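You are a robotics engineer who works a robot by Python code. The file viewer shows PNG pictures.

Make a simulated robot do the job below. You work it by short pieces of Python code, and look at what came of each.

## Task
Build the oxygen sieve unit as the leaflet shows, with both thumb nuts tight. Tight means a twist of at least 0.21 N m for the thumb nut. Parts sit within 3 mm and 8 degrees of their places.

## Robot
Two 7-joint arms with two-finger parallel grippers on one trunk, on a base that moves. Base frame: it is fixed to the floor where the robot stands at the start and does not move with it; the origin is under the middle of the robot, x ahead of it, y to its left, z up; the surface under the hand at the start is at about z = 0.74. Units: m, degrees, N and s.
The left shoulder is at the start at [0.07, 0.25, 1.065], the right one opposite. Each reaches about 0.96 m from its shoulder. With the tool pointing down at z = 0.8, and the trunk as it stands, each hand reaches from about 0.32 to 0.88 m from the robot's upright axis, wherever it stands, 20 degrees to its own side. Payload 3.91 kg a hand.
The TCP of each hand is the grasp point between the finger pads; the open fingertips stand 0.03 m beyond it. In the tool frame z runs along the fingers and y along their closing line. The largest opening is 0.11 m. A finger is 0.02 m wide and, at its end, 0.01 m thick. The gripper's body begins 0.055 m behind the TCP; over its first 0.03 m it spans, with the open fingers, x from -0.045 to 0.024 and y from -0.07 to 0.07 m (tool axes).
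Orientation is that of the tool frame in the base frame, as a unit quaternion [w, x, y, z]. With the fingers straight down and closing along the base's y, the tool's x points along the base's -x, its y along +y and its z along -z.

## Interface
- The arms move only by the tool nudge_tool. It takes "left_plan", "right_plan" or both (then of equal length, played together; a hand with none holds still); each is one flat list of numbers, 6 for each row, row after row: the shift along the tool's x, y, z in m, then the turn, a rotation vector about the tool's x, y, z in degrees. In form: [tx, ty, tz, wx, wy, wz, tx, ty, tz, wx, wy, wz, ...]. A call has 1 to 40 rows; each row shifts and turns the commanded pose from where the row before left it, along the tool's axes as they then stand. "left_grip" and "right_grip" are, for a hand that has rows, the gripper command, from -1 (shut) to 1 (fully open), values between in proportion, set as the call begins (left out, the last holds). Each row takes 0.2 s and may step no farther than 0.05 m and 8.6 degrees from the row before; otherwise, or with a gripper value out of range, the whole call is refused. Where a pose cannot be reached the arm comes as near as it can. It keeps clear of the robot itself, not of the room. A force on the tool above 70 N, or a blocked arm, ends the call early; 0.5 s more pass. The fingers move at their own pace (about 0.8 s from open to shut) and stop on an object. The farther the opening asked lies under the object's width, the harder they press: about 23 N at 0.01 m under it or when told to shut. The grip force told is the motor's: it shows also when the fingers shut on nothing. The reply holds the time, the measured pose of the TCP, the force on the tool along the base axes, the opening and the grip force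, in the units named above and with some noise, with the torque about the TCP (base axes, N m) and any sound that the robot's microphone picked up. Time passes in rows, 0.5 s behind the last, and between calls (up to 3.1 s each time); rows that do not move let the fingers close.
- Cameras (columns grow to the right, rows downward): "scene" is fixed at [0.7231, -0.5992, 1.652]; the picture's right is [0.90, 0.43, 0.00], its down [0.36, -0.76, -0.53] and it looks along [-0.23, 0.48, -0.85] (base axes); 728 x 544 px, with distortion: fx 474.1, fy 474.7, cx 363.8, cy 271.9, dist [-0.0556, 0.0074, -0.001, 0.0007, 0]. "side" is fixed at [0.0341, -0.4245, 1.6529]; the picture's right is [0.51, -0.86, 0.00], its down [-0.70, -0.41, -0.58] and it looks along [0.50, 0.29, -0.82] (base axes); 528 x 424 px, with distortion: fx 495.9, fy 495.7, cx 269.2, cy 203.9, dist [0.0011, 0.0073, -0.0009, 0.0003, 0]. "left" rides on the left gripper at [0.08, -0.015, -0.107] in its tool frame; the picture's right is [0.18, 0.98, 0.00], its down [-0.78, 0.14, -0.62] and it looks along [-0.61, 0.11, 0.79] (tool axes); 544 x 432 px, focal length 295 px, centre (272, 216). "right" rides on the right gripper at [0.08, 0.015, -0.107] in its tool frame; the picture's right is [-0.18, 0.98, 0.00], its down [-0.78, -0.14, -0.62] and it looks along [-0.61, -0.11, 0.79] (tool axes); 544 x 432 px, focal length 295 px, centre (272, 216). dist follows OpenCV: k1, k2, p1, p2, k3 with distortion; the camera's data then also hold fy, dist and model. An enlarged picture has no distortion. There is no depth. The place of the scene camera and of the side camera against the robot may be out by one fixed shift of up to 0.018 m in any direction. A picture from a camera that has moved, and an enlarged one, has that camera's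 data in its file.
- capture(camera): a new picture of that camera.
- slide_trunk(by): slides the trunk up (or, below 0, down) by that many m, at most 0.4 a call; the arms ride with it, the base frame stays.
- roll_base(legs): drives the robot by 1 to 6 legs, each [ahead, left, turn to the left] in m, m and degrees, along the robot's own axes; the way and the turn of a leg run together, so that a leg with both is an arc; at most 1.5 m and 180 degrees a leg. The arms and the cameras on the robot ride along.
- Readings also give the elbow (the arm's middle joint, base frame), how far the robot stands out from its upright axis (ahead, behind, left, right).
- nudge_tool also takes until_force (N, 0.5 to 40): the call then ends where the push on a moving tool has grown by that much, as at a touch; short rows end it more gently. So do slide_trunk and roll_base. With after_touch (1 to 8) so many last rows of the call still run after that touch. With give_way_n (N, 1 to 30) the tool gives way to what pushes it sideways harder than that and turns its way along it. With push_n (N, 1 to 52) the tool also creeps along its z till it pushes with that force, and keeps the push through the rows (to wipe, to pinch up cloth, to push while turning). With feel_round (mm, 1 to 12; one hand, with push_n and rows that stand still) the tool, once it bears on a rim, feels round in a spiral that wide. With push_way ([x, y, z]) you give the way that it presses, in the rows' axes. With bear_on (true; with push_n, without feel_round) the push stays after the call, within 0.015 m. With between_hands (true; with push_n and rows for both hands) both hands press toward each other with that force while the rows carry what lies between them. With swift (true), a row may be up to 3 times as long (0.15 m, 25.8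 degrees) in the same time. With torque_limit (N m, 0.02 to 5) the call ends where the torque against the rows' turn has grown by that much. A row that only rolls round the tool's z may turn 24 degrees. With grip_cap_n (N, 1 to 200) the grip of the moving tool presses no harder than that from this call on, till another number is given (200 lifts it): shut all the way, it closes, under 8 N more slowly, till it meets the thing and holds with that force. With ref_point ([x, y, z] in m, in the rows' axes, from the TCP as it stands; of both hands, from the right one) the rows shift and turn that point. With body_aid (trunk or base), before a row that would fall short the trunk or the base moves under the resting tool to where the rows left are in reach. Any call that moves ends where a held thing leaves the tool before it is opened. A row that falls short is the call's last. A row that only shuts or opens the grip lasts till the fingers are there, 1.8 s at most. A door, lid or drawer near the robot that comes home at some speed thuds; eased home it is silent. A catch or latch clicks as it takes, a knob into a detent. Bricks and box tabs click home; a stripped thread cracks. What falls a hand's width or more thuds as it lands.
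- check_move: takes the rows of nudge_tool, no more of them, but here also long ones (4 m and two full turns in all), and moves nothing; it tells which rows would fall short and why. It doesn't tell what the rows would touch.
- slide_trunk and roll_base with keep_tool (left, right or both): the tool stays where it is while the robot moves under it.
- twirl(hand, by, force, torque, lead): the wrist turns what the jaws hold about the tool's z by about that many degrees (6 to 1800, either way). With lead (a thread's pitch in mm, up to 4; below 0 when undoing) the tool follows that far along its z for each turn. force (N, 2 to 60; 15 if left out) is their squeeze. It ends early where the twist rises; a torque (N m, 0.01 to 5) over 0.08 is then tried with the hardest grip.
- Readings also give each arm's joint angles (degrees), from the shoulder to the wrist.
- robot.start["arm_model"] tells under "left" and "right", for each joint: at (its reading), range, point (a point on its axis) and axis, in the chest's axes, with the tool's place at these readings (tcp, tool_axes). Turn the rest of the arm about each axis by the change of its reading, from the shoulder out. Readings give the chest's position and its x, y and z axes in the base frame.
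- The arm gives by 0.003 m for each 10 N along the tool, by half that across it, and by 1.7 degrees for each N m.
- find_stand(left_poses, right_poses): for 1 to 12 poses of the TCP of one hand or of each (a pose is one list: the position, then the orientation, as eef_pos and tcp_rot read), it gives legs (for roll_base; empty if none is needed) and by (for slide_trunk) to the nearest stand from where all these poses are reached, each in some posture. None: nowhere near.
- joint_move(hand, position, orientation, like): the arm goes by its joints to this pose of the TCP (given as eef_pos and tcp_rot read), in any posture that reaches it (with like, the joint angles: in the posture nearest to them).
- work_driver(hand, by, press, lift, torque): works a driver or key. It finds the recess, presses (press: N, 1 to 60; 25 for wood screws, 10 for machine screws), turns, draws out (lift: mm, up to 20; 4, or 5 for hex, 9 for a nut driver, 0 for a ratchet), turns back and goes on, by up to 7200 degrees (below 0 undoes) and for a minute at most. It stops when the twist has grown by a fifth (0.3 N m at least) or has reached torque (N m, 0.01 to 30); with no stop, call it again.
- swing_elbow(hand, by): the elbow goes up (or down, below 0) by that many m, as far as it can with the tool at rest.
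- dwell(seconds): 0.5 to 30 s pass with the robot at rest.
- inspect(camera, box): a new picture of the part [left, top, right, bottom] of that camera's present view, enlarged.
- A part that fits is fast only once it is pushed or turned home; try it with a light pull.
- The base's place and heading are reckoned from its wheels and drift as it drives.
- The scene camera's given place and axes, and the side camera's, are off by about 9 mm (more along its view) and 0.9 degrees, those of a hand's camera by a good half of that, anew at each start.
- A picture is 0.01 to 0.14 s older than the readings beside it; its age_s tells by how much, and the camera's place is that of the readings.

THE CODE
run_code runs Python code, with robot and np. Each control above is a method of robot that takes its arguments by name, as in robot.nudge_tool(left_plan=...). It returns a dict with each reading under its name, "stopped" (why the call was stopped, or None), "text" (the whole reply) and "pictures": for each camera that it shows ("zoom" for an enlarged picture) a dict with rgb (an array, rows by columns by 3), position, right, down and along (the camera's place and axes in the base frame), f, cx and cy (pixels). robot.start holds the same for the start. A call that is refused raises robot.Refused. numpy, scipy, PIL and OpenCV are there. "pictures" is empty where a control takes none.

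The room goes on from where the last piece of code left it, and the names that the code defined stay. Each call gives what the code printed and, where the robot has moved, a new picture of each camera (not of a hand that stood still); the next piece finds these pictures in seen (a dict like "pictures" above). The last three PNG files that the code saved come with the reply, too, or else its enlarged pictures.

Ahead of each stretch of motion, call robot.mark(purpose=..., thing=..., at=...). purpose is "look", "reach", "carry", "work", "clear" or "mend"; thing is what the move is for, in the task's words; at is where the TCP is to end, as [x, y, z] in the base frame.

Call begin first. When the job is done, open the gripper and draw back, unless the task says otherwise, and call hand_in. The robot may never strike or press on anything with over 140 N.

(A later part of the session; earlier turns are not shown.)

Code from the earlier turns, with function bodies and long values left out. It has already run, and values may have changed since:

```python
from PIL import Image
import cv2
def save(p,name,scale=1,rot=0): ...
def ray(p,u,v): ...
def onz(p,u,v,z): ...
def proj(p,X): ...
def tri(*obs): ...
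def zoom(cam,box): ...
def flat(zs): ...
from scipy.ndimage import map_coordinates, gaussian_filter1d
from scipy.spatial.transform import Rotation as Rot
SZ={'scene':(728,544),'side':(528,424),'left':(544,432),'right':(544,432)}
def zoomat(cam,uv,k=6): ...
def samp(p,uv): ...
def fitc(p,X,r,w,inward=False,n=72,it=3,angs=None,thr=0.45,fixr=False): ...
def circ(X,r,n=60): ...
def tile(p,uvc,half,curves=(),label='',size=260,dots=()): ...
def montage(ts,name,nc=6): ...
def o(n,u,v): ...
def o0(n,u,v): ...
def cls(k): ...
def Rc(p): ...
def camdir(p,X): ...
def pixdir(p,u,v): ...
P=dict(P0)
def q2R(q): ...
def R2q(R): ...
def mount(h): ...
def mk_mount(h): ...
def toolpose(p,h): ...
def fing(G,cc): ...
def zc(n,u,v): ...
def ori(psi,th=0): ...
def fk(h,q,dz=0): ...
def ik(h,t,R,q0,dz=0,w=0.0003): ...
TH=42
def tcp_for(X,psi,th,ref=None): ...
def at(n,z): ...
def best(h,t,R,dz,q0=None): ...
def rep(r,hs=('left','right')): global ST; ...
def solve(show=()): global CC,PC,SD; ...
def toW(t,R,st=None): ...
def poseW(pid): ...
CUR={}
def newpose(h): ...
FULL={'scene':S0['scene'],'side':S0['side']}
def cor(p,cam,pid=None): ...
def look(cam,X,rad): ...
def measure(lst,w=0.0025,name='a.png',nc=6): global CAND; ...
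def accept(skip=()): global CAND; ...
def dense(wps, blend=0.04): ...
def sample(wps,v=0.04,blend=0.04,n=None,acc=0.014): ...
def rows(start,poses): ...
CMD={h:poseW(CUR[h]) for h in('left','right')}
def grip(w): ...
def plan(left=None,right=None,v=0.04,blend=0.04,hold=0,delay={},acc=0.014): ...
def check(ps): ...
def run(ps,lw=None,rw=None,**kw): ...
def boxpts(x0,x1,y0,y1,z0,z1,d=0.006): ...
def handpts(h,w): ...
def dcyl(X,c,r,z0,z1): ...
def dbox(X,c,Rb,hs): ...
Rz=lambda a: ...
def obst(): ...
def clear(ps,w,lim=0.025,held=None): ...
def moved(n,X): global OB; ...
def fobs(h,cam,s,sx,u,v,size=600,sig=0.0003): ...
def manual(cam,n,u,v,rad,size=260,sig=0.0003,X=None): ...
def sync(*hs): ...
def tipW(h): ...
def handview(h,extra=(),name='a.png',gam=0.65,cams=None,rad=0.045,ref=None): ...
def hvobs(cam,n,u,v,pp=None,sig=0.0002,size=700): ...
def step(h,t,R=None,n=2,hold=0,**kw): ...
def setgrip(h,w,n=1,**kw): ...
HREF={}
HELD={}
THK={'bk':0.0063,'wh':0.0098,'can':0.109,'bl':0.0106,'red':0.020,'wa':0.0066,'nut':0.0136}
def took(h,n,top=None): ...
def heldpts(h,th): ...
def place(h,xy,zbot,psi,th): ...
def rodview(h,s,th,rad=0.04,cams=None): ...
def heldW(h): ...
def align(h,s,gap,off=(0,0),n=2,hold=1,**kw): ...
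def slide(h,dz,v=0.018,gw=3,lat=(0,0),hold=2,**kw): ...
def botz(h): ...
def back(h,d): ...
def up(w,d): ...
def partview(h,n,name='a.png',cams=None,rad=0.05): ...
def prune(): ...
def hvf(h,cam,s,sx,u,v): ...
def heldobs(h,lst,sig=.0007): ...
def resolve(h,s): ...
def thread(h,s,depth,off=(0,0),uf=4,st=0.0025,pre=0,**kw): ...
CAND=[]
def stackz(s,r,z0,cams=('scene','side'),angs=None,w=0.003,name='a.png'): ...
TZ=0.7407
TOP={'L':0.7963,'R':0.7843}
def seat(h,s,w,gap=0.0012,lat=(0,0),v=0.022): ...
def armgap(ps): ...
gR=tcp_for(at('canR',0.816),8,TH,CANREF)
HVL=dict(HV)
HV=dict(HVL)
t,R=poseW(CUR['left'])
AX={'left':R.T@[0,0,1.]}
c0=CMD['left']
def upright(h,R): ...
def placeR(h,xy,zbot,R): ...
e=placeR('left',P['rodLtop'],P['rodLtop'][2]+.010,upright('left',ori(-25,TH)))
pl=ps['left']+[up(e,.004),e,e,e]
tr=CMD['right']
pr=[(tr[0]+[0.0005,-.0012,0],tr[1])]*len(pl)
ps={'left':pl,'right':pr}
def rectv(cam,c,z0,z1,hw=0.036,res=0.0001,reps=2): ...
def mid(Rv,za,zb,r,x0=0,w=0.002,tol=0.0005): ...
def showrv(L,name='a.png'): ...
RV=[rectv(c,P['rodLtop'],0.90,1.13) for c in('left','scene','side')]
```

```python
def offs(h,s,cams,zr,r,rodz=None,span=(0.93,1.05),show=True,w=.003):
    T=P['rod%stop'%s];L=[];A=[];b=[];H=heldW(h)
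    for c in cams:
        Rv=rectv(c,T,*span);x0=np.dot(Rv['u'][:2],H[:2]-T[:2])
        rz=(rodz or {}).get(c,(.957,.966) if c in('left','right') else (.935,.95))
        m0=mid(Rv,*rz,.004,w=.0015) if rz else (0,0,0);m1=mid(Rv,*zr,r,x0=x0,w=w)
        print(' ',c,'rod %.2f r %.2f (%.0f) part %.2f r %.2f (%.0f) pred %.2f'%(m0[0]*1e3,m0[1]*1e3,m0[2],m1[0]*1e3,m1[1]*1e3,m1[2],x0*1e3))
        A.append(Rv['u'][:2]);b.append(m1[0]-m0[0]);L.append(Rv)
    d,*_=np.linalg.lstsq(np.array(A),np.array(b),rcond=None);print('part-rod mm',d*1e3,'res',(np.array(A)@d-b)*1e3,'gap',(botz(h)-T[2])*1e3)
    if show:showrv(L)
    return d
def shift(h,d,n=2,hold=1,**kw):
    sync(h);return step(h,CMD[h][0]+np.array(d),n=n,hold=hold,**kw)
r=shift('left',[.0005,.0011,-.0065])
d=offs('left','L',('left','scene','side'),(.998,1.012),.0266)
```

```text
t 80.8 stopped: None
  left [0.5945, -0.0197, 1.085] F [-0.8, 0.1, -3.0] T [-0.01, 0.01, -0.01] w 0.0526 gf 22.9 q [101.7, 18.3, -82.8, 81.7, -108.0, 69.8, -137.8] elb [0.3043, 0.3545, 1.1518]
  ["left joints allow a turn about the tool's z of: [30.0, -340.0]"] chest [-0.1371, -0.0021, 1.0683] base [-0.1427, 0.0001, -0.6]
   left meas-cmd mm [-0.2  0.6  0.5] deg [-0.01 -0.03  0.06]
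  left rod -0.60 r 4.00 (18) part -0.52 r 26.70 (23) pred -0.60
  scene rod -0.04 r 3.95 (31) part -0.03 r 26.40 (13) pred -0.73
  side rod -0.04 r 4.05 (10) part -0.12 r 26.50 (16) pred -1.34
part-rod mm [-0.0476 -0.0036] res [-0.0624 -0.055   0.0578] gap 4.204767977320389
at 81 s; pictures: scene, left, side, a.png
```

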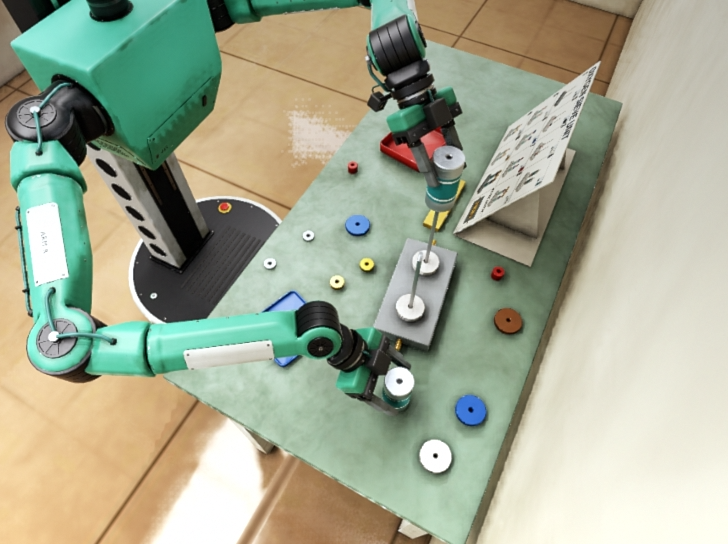

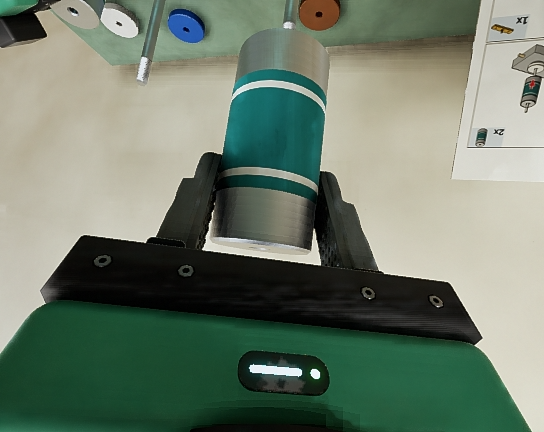

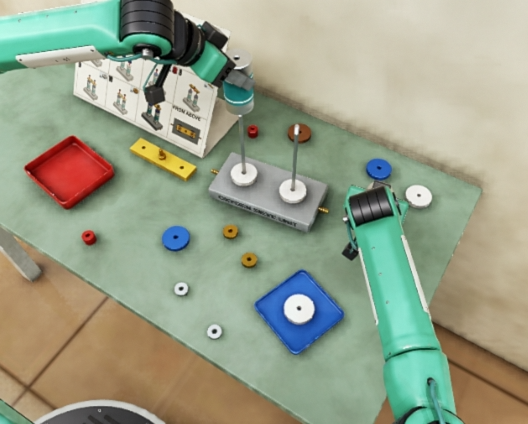

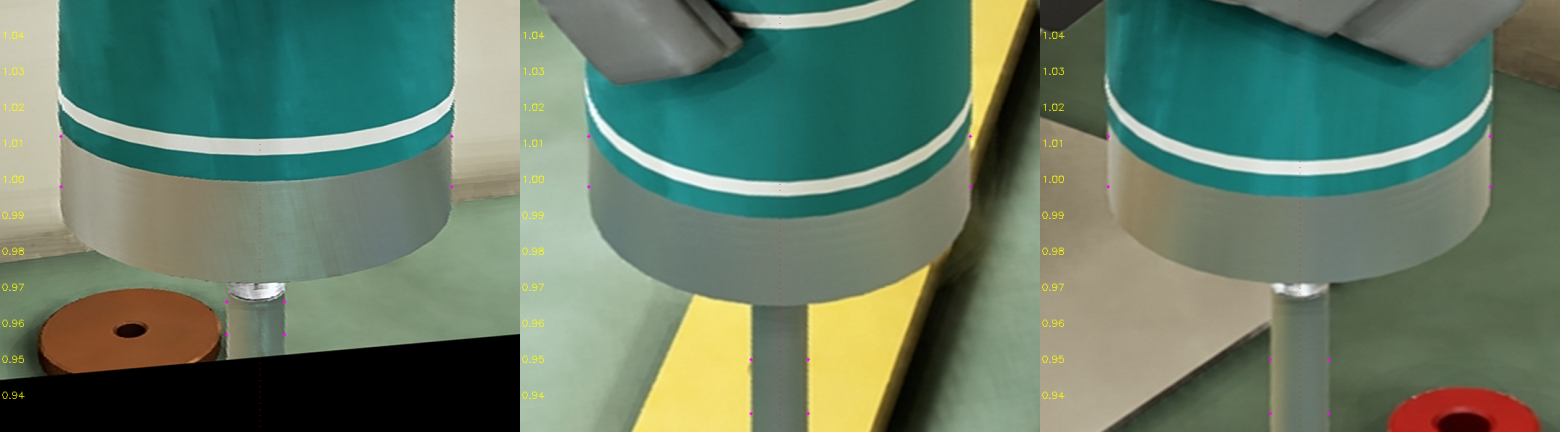

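```python
def down(h,dz,lat=(0,0),uf=4,st=0.003,pre=0,hold=2,**kw):
    t,R=CMD[h];n=int(np.ceil(dz/st));lat=np.r_[lat,0]
    p=[(t+lat,R)]*pre+[(t+lat-[0,0,dz*(i+1)/n],R) for i in range(n)]
    r=run({h:p+[p[-1]]*hold},until_force=uf,**kw)
    if r['stopped']:sync(h)
    return r
r=down('left',0.02);print('gap',botz('left')-P['rodLtop'][2])
```

```text
t 82.8 stopped: None
  left [0.5949, -0.0201, 1.0652] F [0.8, -0.9, -1.4] T [-0.09, 0.01, -0.03] w 0.0526 gf 23.1 q [100.3, 19.0, -83.7, 83.1, -109.5, 68.5, -136.7] elb [0.3053, 0.361, 1.1385]
  ["left joints allow a turn about the tool's z of: [30.0, -340.0]"] chest [-0.1371, -0.0023, 1.0683] base [-0.1427, 0.0001, -0.6]
   left meas-cmd mm [-0.   1.8  0. ] deg [-0.05  0.01 -0.03]
gap -0.0162698549272996
at 83 s; pictures: scene, left, side
```

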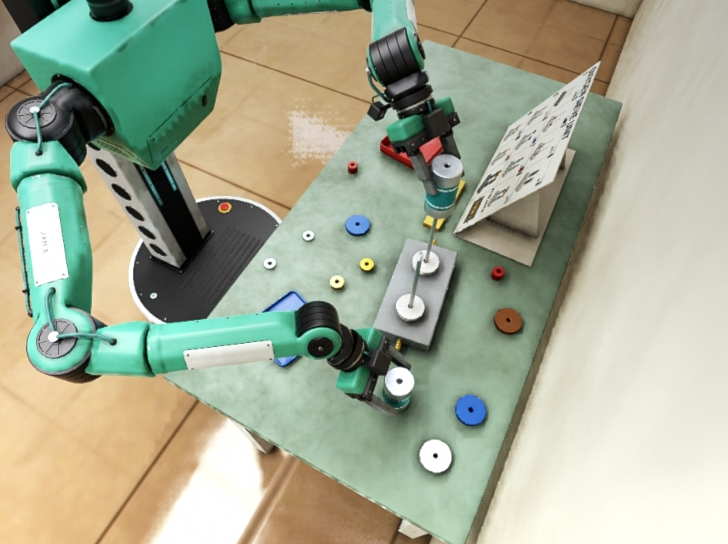

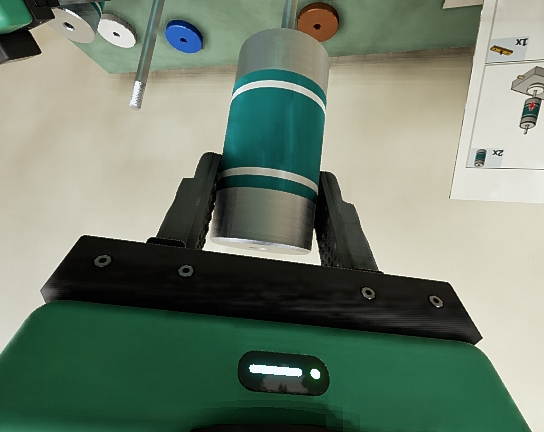

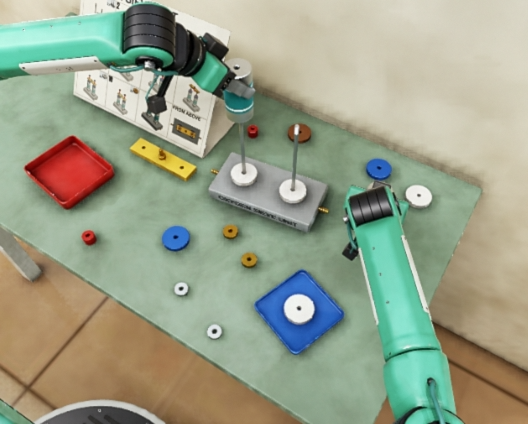

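```python
dz=botz('left')-TOP['L']-0.0008
r=down('left',dz,uf=7,st=0.005,give_way_n=3,hold=2);print('gap',botz('left')-TOP['L'])
RV=[rectv(c,P['rodLtop'],0.77,1.0) for c in('left','scene','side')];showrv(RV)
```

```text
t 90.6 stopped: None
  left [0.5954, -0.019, 0.8867] F [-1.7, -1.4, -1.3] T [0.01, 0.08, -0.02] w 0.0526 gf 23.2 q [87.1, 20.2, -91.3, 86.4, -124.3, 57.5, -128.7] elb [0.3107, 0.3662, 1.0475]
  ["left joints allow a turn about the tool's z of: [70.0, -340.0]"] chest [-0.1375, -0.0025, 1.0683] base [-0.1427, 0.0001, -0.6]
   left meas-cmd mm [ 0.3  0.5 -2.1] deg [-0.    0.09 -0.17]
gap -0.0012814334871330546
at 91 s; pictures: scene, left, side, a.png
```

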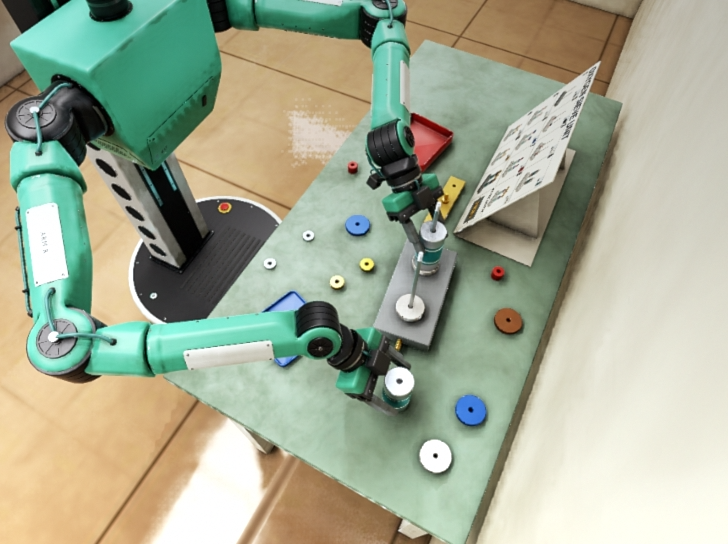

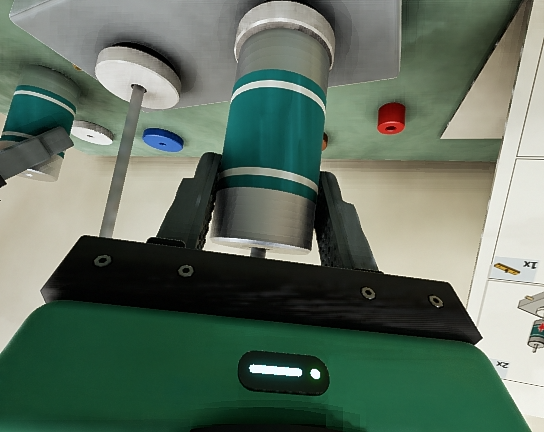

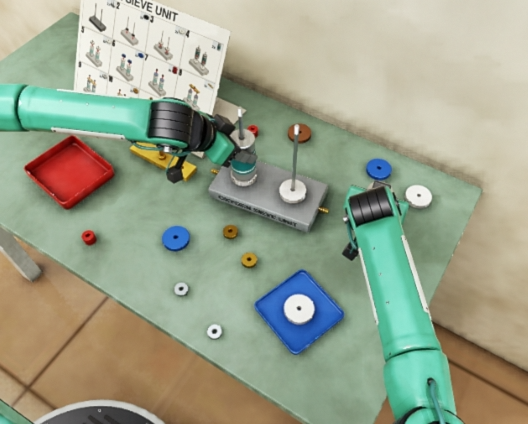

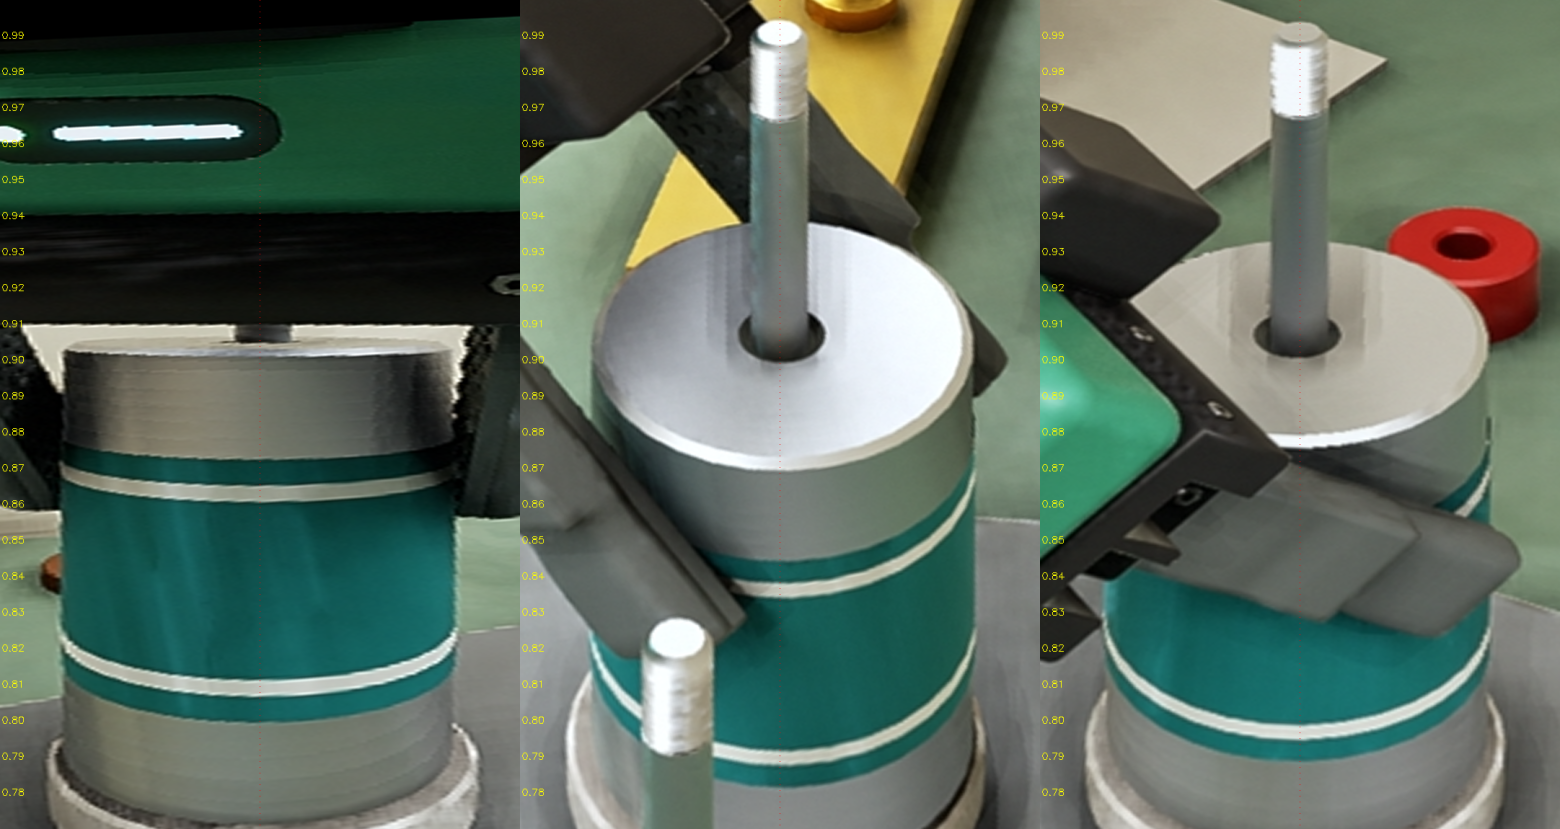

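```python
newpose('right')
Rv=rectv('right',P['canR'],0.74,0.87);print(np.array(mid(Rv,.77,.79,.0269))*1e3,'cam reading lateral',(poseW(CUR['right'])[1].T@(at('canR',.816)-poseW(CUR['right'])[0]))*1e3)
robot.mark(purpose='clear',thing='canister',at=CMD['left'][0].tolist())
r=run({'left':[CMD['left']],'right':[CMD['right']]},lw=0.078,rw=0.0)
TOP['L']=0.9063
handview('right',[circ(P['canR'],.025),circ(P['canR'],.006,16),circ(at('canR',TZ+.001),.026)],cams=('right','scene'),rad=0.07,ref=CMD['right'][1].T@(at('canR',.80)-CMD['right'][0]))
```

```text
[   -1.14      26.5064 11436.4296] cam reading lateral [ 0.586   0.3414 19.9115]
t 91.7 stopped: None
  left [0.5959, -0.0189, 0.887] F [0.4, 1.0, 1.0] T [-0.04, 0.01, -0.01] w 0.0784 gf 0.0 q [87.2, 20.0, -91.4, 86.3, -124.7, 57.9, -128.3] elb [0.3155, 0.367, 1.0492]
  right [0.6492, -0.3155, 0.831] F [0.0, 0.3, 0.0] T [0.03, 0.0, -0.03] w 0.0526 gf 23.3 q [74.8, 46.4, -79.9, 82.3, -123.4, 51.1, -144.4] elb [0.2095, -0.5305, 0.9957]
  ["left joints allow a turn about the tool's z of: [70.0, -340.0]", "right joints allow a turn about the tool's z of: [360.0, -30.0]"] chest [-0.1373, -0.0021, 1.0683] base [-0.1427, 0.0001, -0.6]
   left meas-cmd mm [ 1.1  1.1 -0.5] deg [ 0.32 -0.12  0.2 ]
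   right meas-cmd mm [-0.   1.3  0.1] deg [-0.21  0.15 -0.01]
at 92 s; pictures: scene, right, left, side, a.png
```

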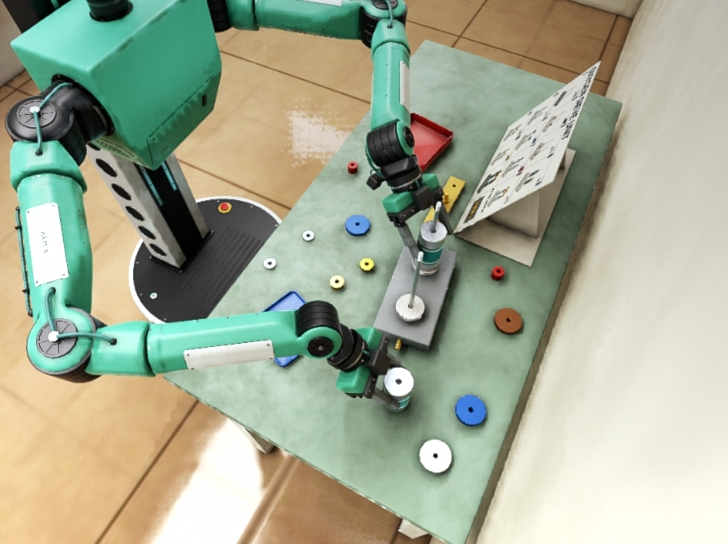

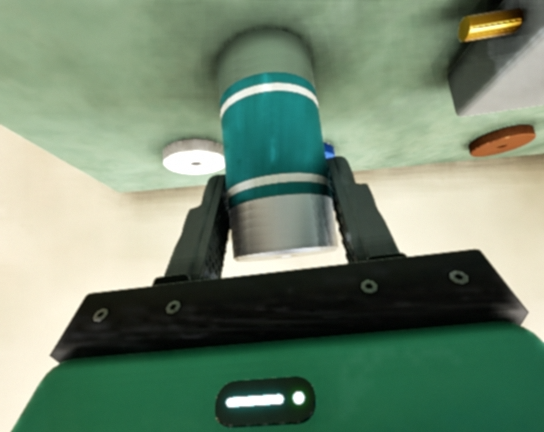

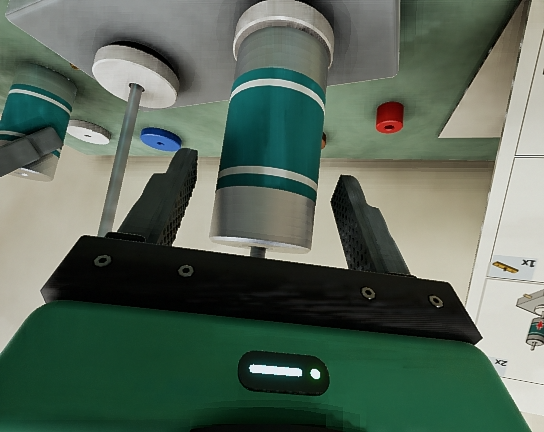

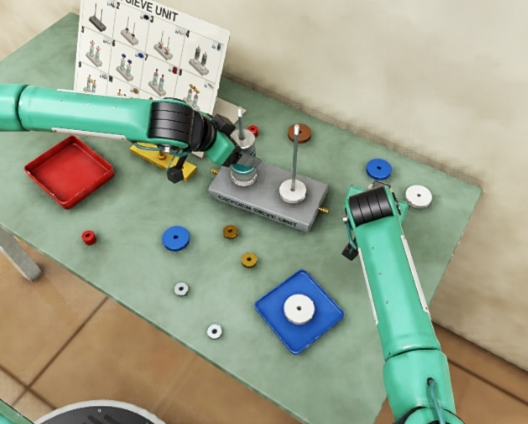

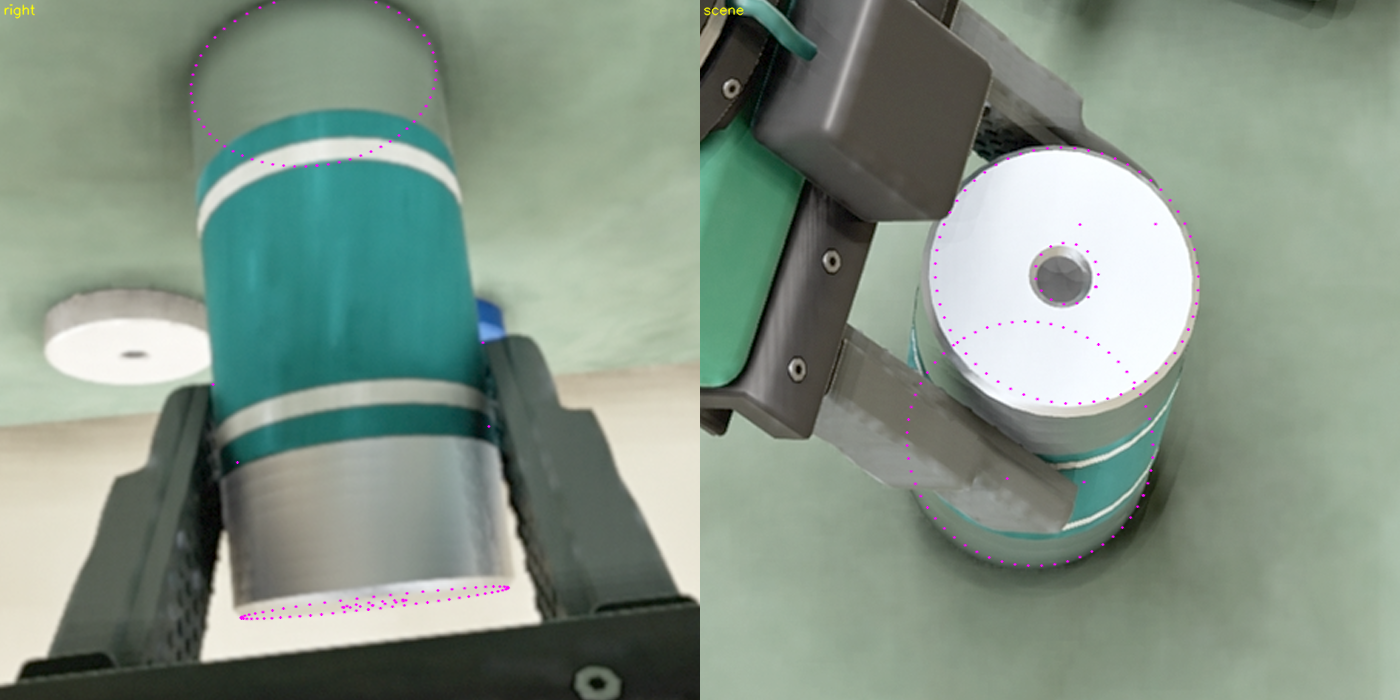

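```python
took('right','canR',P['canR']+[-.0009,-.0005,0]);
t,R=poseW(CUR['right']);AX['right']=R.T@[0,0,1.]
sync('right');c0=CMD['right'];e=placeR('right',P['rodRtop'],P['rodRtop'][2]+.010,upright('right',ori(10,TH)))
gL=tcp_for(at('blL',TZ+.0015),-45,TH)
ps=plan(right=[up(c0,.16),(e[0]+[0.01,-.085,.024],e[1]),up(e,.022),up(e,.008)],left=[back('left',.075),(gL[0]+[.02,.01,.10],ori(-42,TH)),up(gL,.022)],blend={'right':[.06,.06,.02],'left':.04},v=0.036)
pr=ps['right']+[up(e,.004),e,e,e];pl=ps['left']+[ps['left'][-1]]*4
ps={'left':pl,'right':pr};clear({'right':pr},.053,held=heldpts('right',TH));clear({'left':pl},.078);armgap(ps);check(ps)
robot.mark(purpose='carry',thing='second canister',at=placeR('right',P['rodRtop'],TOP['R'],e[1])[0].tolist())
r=run(ps)
RV=[rectv(c,P['rodRtop'],0.92,1.13) for c in('right','scene','side')]
for Rv in RV[:2]:
    print(Rv['cam'],Rv['u'],'rod',np.array(mid(Rv,.957,.966,.004))*[1e3,1e3,1])
    for za in(1.002,1.015,1.03,1.045,1.06,1.08,1.095):print('   ',za,np.array(mid(Rv,za,za+.012,.0268,w=.004))*[1e3,1e3,1])
showrv(RV)
```

```text
held top in tool [-0.0219  0.     -0.0066]
clear right ['held-table -0.4', 'held-rodR 24.4']
clear left ['fing-table 22.5', 'fing-blL 14.6', 'fing-stackL 9.0', 'body-rodL 15.4']
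hands apart 0.186
rows [19, 19] every row is in reach
t 96.2 stopped: None
  left [0.4066, 0.0402, 0.7889] F [0.7, -0.4, -0.4] T [-0.04, -0.01, 0.0] w 0.0784 gf 0.0 q [76.0, 39.7, -96.4, 119.5, -139.2, 51.0, -129.4] elb [0.2425, 0.4872, 0.9901]
  right [0.6037, -0.1426, 1.0921] F [-0.1, -0.2, -2.7] T [0.0, -0.01, 0.02] w 0.0526 gf 23.1 q [97.0, 32.5, -75.1, 88.9, -115.0, 79.0, -134.3] elb [0.2662, -0.4479, 1.1153]
  ["left joints allow a turn about the tool's z of: [100.0, -360.0]", "right joints allow a turn about the tool's z of: [340.0, -40.0]"] chest [-0.1385, 0.0005, 1.0673] base [-0.1427, 0.0001, -0.6]
   left meas-cmd mm [-0.   0.8 -3.3] deg [ 0.04 -0.32  0.4 ]
   right meas-cmd mm [-3.  -0.6  0.6] deg [ 0.18 -0.36 -0.02]
right [ 0.0934 -0.9956  0.    ] rod [0.76   3.8501 6.5616]
    1.002 [ 0.18   26.6031  9.8842]
    1.015 [ 0.18   26.6523 10.4544]
    1.03 [ 0.18   26.8    18.1996]
    1.045 [ 0.24   26.8492 18.3532]
    1.06 [ 0.48   27.0953  4.7185]
    1.08 [ 0.28   27.0953  4.6957]
    1.095 [-0.52   27.2922 22.8326]
scene [ 0.9753  0.2207 -0.    ] rod [0.14   3.85   9.5663]
    1.002 [-0.9    26.4506 20.9096]
    1.015 [-1.16   26.3009 16.1789]
    1.03 [-1.04   26.7002  5.5862]
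    1.045 [-1.7    27.1494  4.9876]
    1.06 [-1.3    26.6503  6.821 ]
    1.08 [-1.4    26.3508 10.6918]
    1.095 [-1.6    26.4506 26.6305]
at 96 s; pictures: scene, right, left, side, a.png
```

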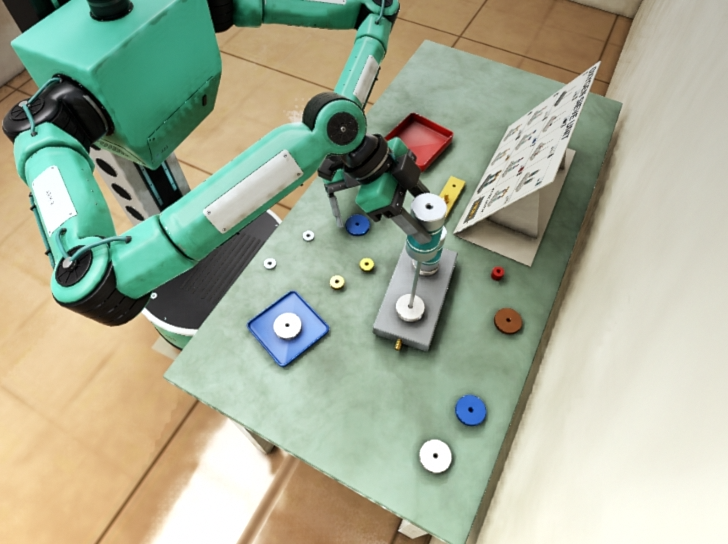

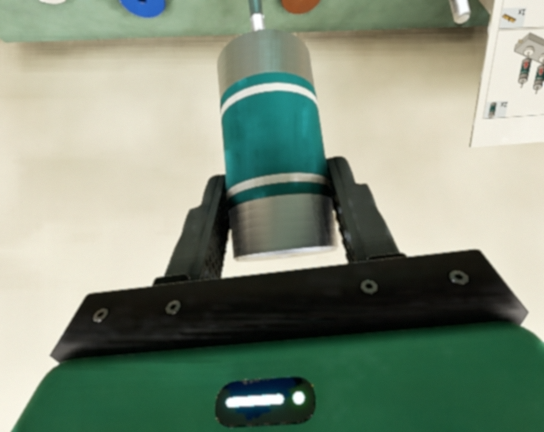

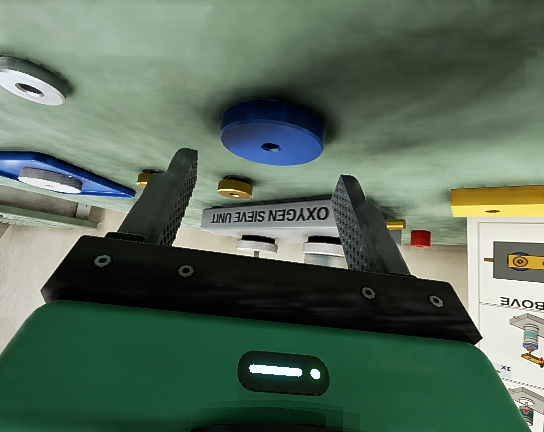

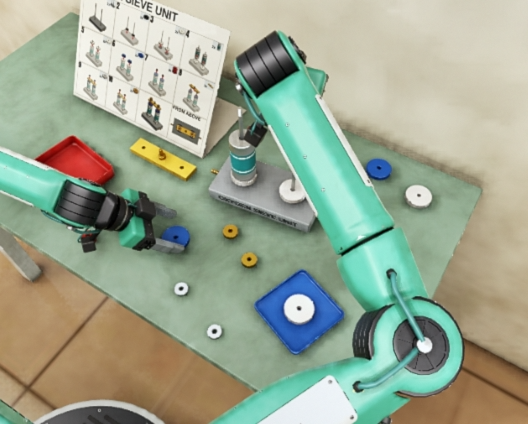

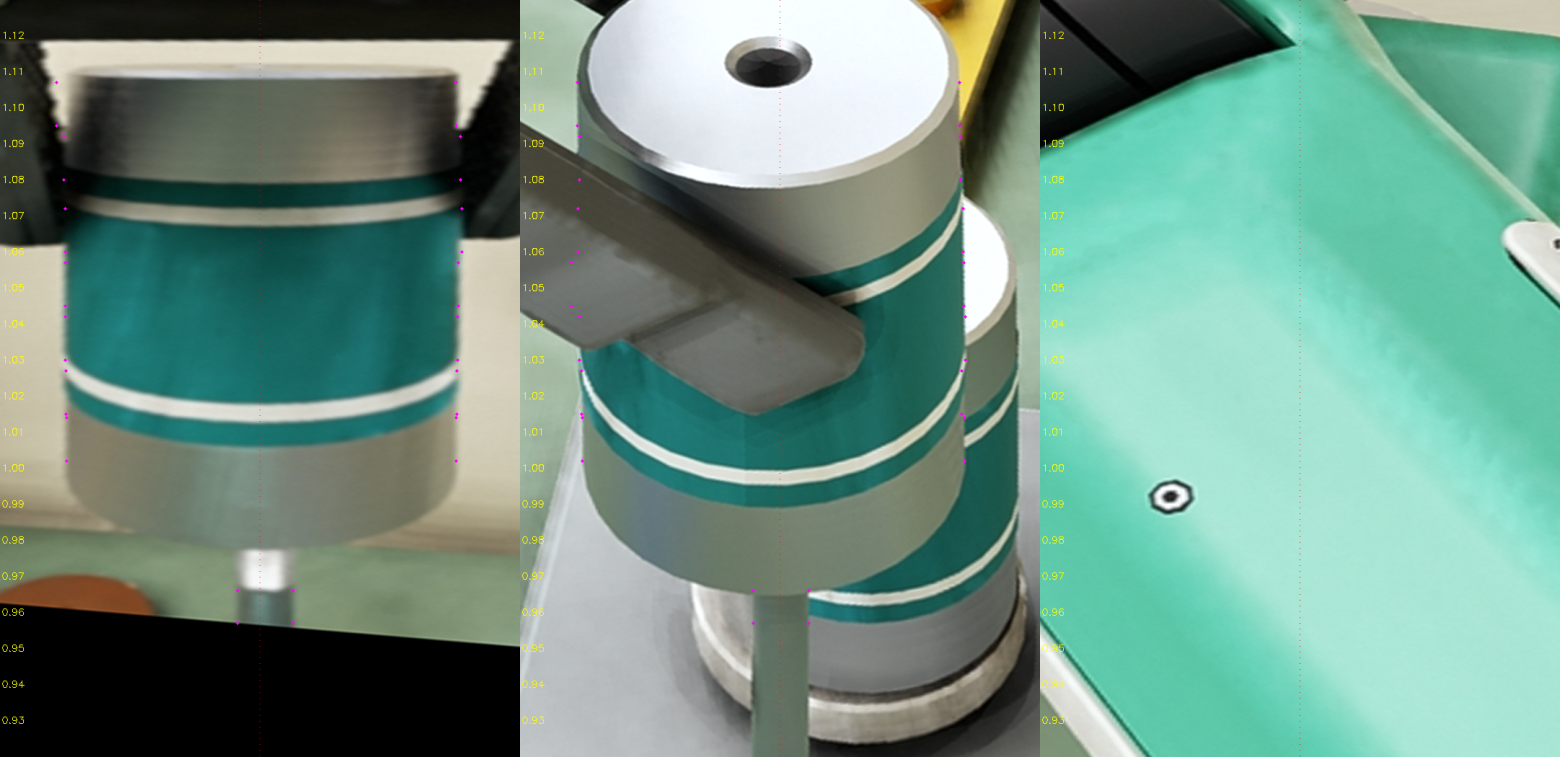

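```python
sync('right');t,R=CMD['right'];B0=heldW('right')-[0,0,.11];dR=Rot.from_euler('y',0.33,degrees=True).as_matrix()
r=step('right',B0+dR@(t-B0)+[.0009,-.0004,-.007],dR@R,n=2,hold=1)
d=offs('right','R',('right','scene'),(.998,1.012),.0266,span=(.93,1.12))
```

```text
t 97.0 stopped: None
  right [0.6056, -0.1446, 1.0845] F [0.2, -0.5, -2.2] T [0.0, 0.03, 0.01] w 0.0526 gf 23.1 q [96.6, 32.5, -75.3, 88.6, -114.9, 78.8, -134.6] elb [0.2695, -0.452, 1.1117]
  ["right joints allow a turn about the tool's z of: [340.0, -40.0]"] chest [-0.1385, 0.0006, 1.0673] base [-0.1427, 0.0001, -0.6]
   right meas-cmd mm [0.  0.4 0.9] deg [-0.14  0.22  0.07]
  right rod -0.56 r 3.85 (7) part 0.41 r 26.55 (8) pred 0.49
  scene rod 0.00 r 3.90 (12) part -0.20 r 26.55 (24) pred -1.56
part-rod mm [ 0.0116 -0.9754] res [0. 0.] gap 4.510749527213975
at 97 s; pictures: scene, right, side, a.png
```

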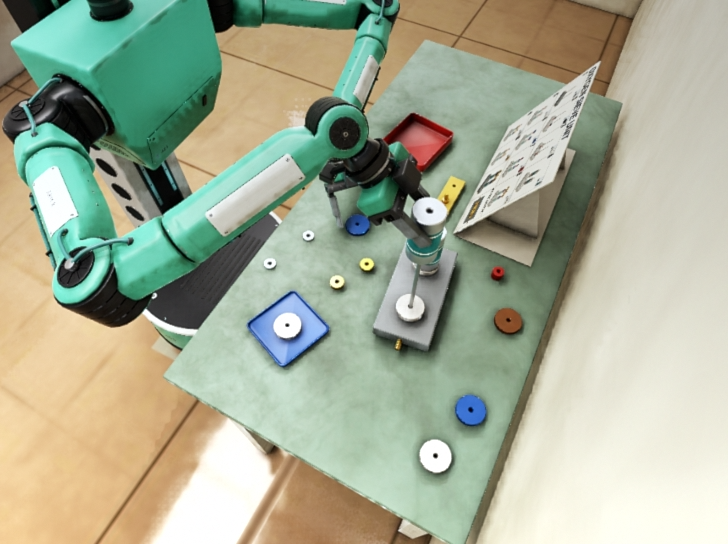

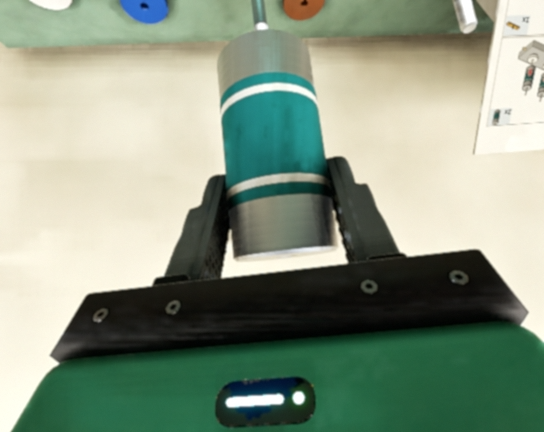

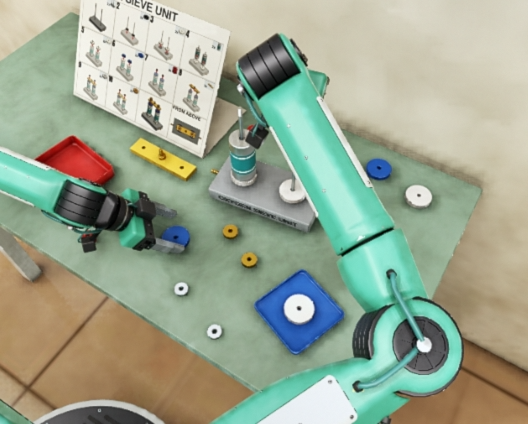

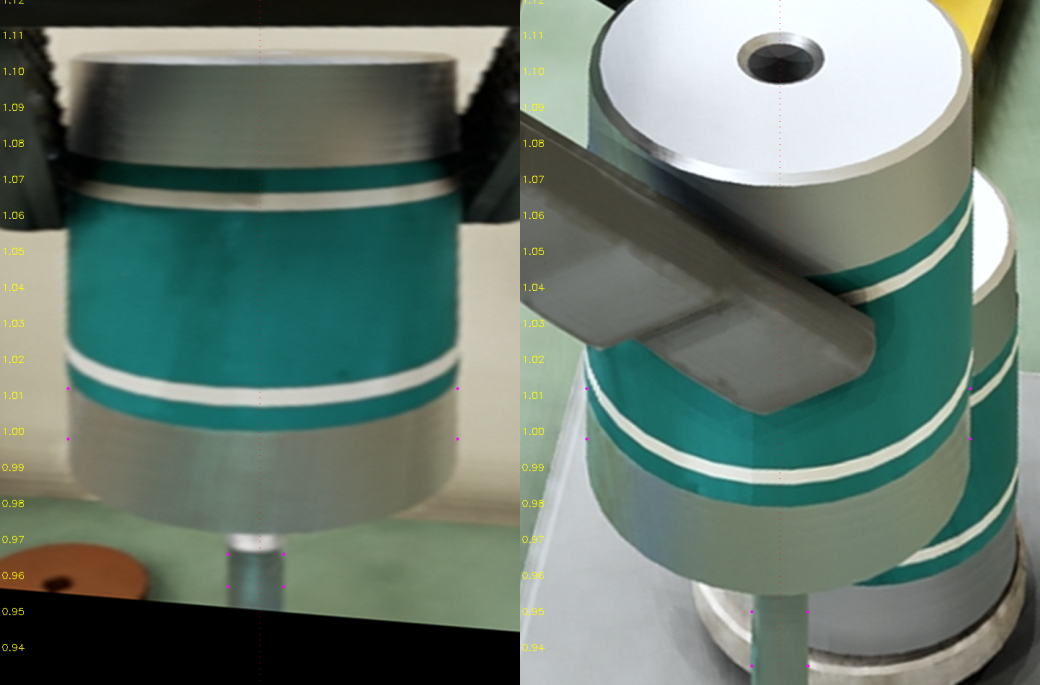

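```python
sync('right')
r=down('right',0.02,lat=(0,0.0008),pre=1);print('gap',botz('right')-P['rodRtop'][2])
if not r['stopped']:
    dz=botz('right')-TOP['R']-0.001
    r=down('right',dz,uf=7,st=0.005,give_way_n=3,hold=2);print('gap',botz('right')-TOP['R'])
RV=[rectv(c,P['rodRtop'],0.77,1.0) for c in('right','scene')];showrv(RV)
```

```text
t 99.4 stopped: None
  right [0.6056, -0.1434, 1.0636] F [0.3, -0.7, -2.6] T [0.0, -0.01, 0.0] w 0.0526 gf 24.0 q [94.9, 33.0, -76.1, 89.8, -116.3, 77.5, -133.6] elb [0.269, -0.452, 1.0997]
  ["right joints allow a turn about the tool's z of: [340.0, -40.0]"] chest [-0.1385, 0.0005, 1.0673] base [-0.1427, 0.0001, -0.6]
   right meas-cmd mm [ 1.5 -1.  -2. ] deg [-0.01  0.01 -0.19]
gap -0.017517237142431807
t 107.1 stopped: None
  right [0.6065, -0.1455, 0.8866] F [-1.1, 1.9, -2.7] T [-0.02, -0.04, 0.01] w 0.0526 gf 22.8 q [81.1, 35.0, -82.8, 93.2, -130.1, 65.2, -126.1] elb [0.2596, -0.4659, 1.0189]
  ["right joints allow a turn about the tool's z of: [330.0, -70.0]"] chest [-0.1387, 0.0007, 1.0673] base [-0.1427, 0.0001, -0.6]
   right meas-cmd mm [ 0.8 -0.8 -3.1] deg [-0.15 -0.14 -0.11]
gap -6.426954154770126e-05
at 107 s; pictures: scene, right, side, a.png
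```

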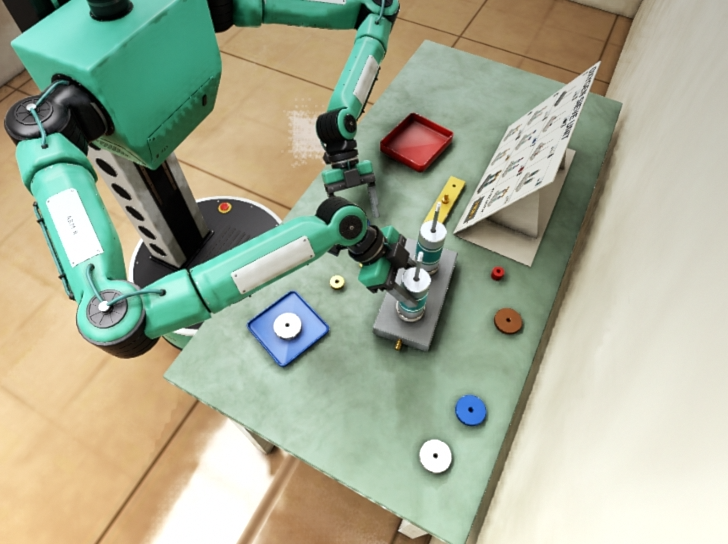

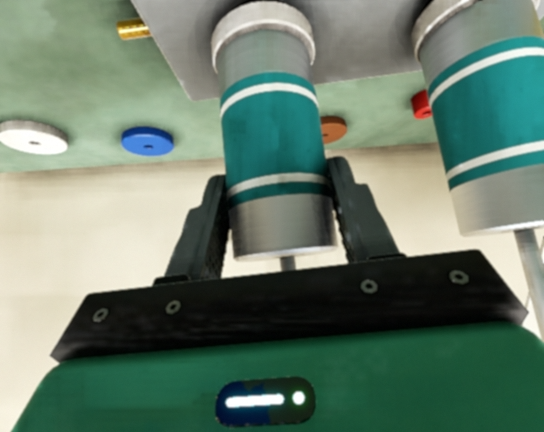

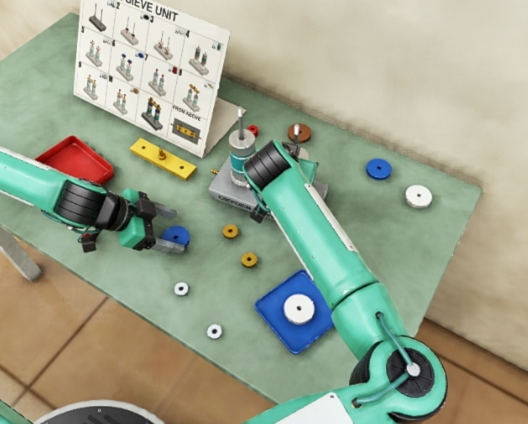

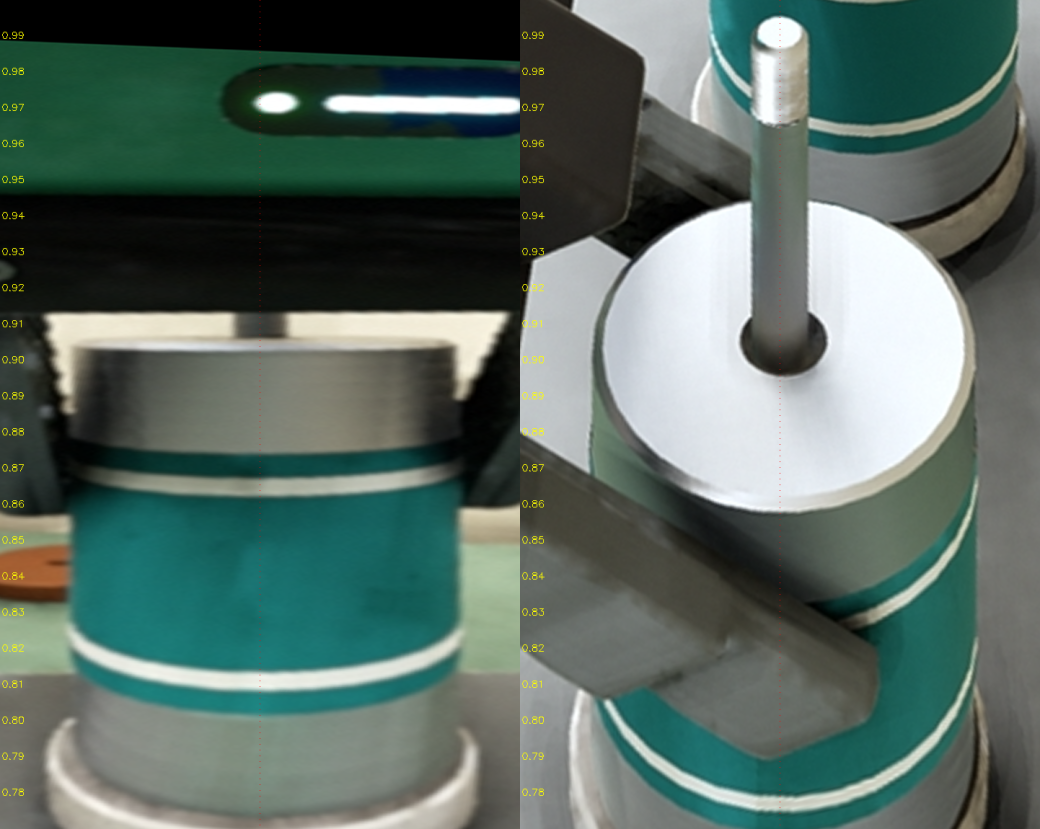

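```python
robot.mark(purpose='clear',thing='second canister',at=CMD['right'][0].tolist())
r=setgrip('right',0.078);TOP['R']=0.9063
sync('right')
gR=tcp_for(at('whT',0.7443+.0018),23,TH)
ps=plan(right=[back('right',.075),(gR[0]+[.015,.015,.10],ori(22,TH)),up(gR,.02)],blend=.04,hold=1);clear(ps,.078);armgap(ps);check(ps)
robot.mark(purpose='reach',thing='third white disc',at=gR[0].tolist())
r=run(ps);print(tipW('right'))
HVR=partview('right','whT')
```

```text
t 107.8 stopped: None
  right [0.6058, -0.1445, 0.8861] F [0.0, -0.3, -0.5] T [-0.03, 0.0, 0.0] w 0.0777 gf 0.0 q [81.0, 35.0, -82.8, 93.1, -130.1, 65.2, -126.2] elb [0.2597, -0.4659, 1.0184]
  ["right joints allow a turn about the tool's z of: [330.0, -70.0]"] chest [-0.1388, 0.0006, 1.0673] base [-0.1427, 0.0001, -0.6]
   right meas-cmd mm [ 1.  -1.3 -3.7] deg [-0.14 -0.1  -0.13]
clear right ['fing-table 24.4', 'fing-whT 13.4', 'fing-stackR 7.8', 'fing-bluetray 17.8', 'body-rodR 14.9']
hands apart 0.187
rows [14] every row is in reach
t 111.0 stopped: None
  right [0.3916, -0.2776, 0.7928] F [0.1, -0.1, 0.3] T [0.01, -0.01, -0.02] w 0.0777 gf 0.0 q [65.0, 71.1, -85.6, 127.6, -139.5, 47.5, -130.7] elb [0.0598, -0.6234, 1.0039]
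  ["right joints allow a turn about the tool's z of: [360.0, -70.0]"] chest [-0.1401, -0.0001, 1.0685] base [-0.1427, 0.0001, -0.6]
   right meas-cmd mm [ 1.5 -1.2 -0.2] deg [ 0.21 -0.   -0.08]
[ 0.402  -0.2731  0.7659]
at 111 s; pictures: scene, right, side, a.png
```

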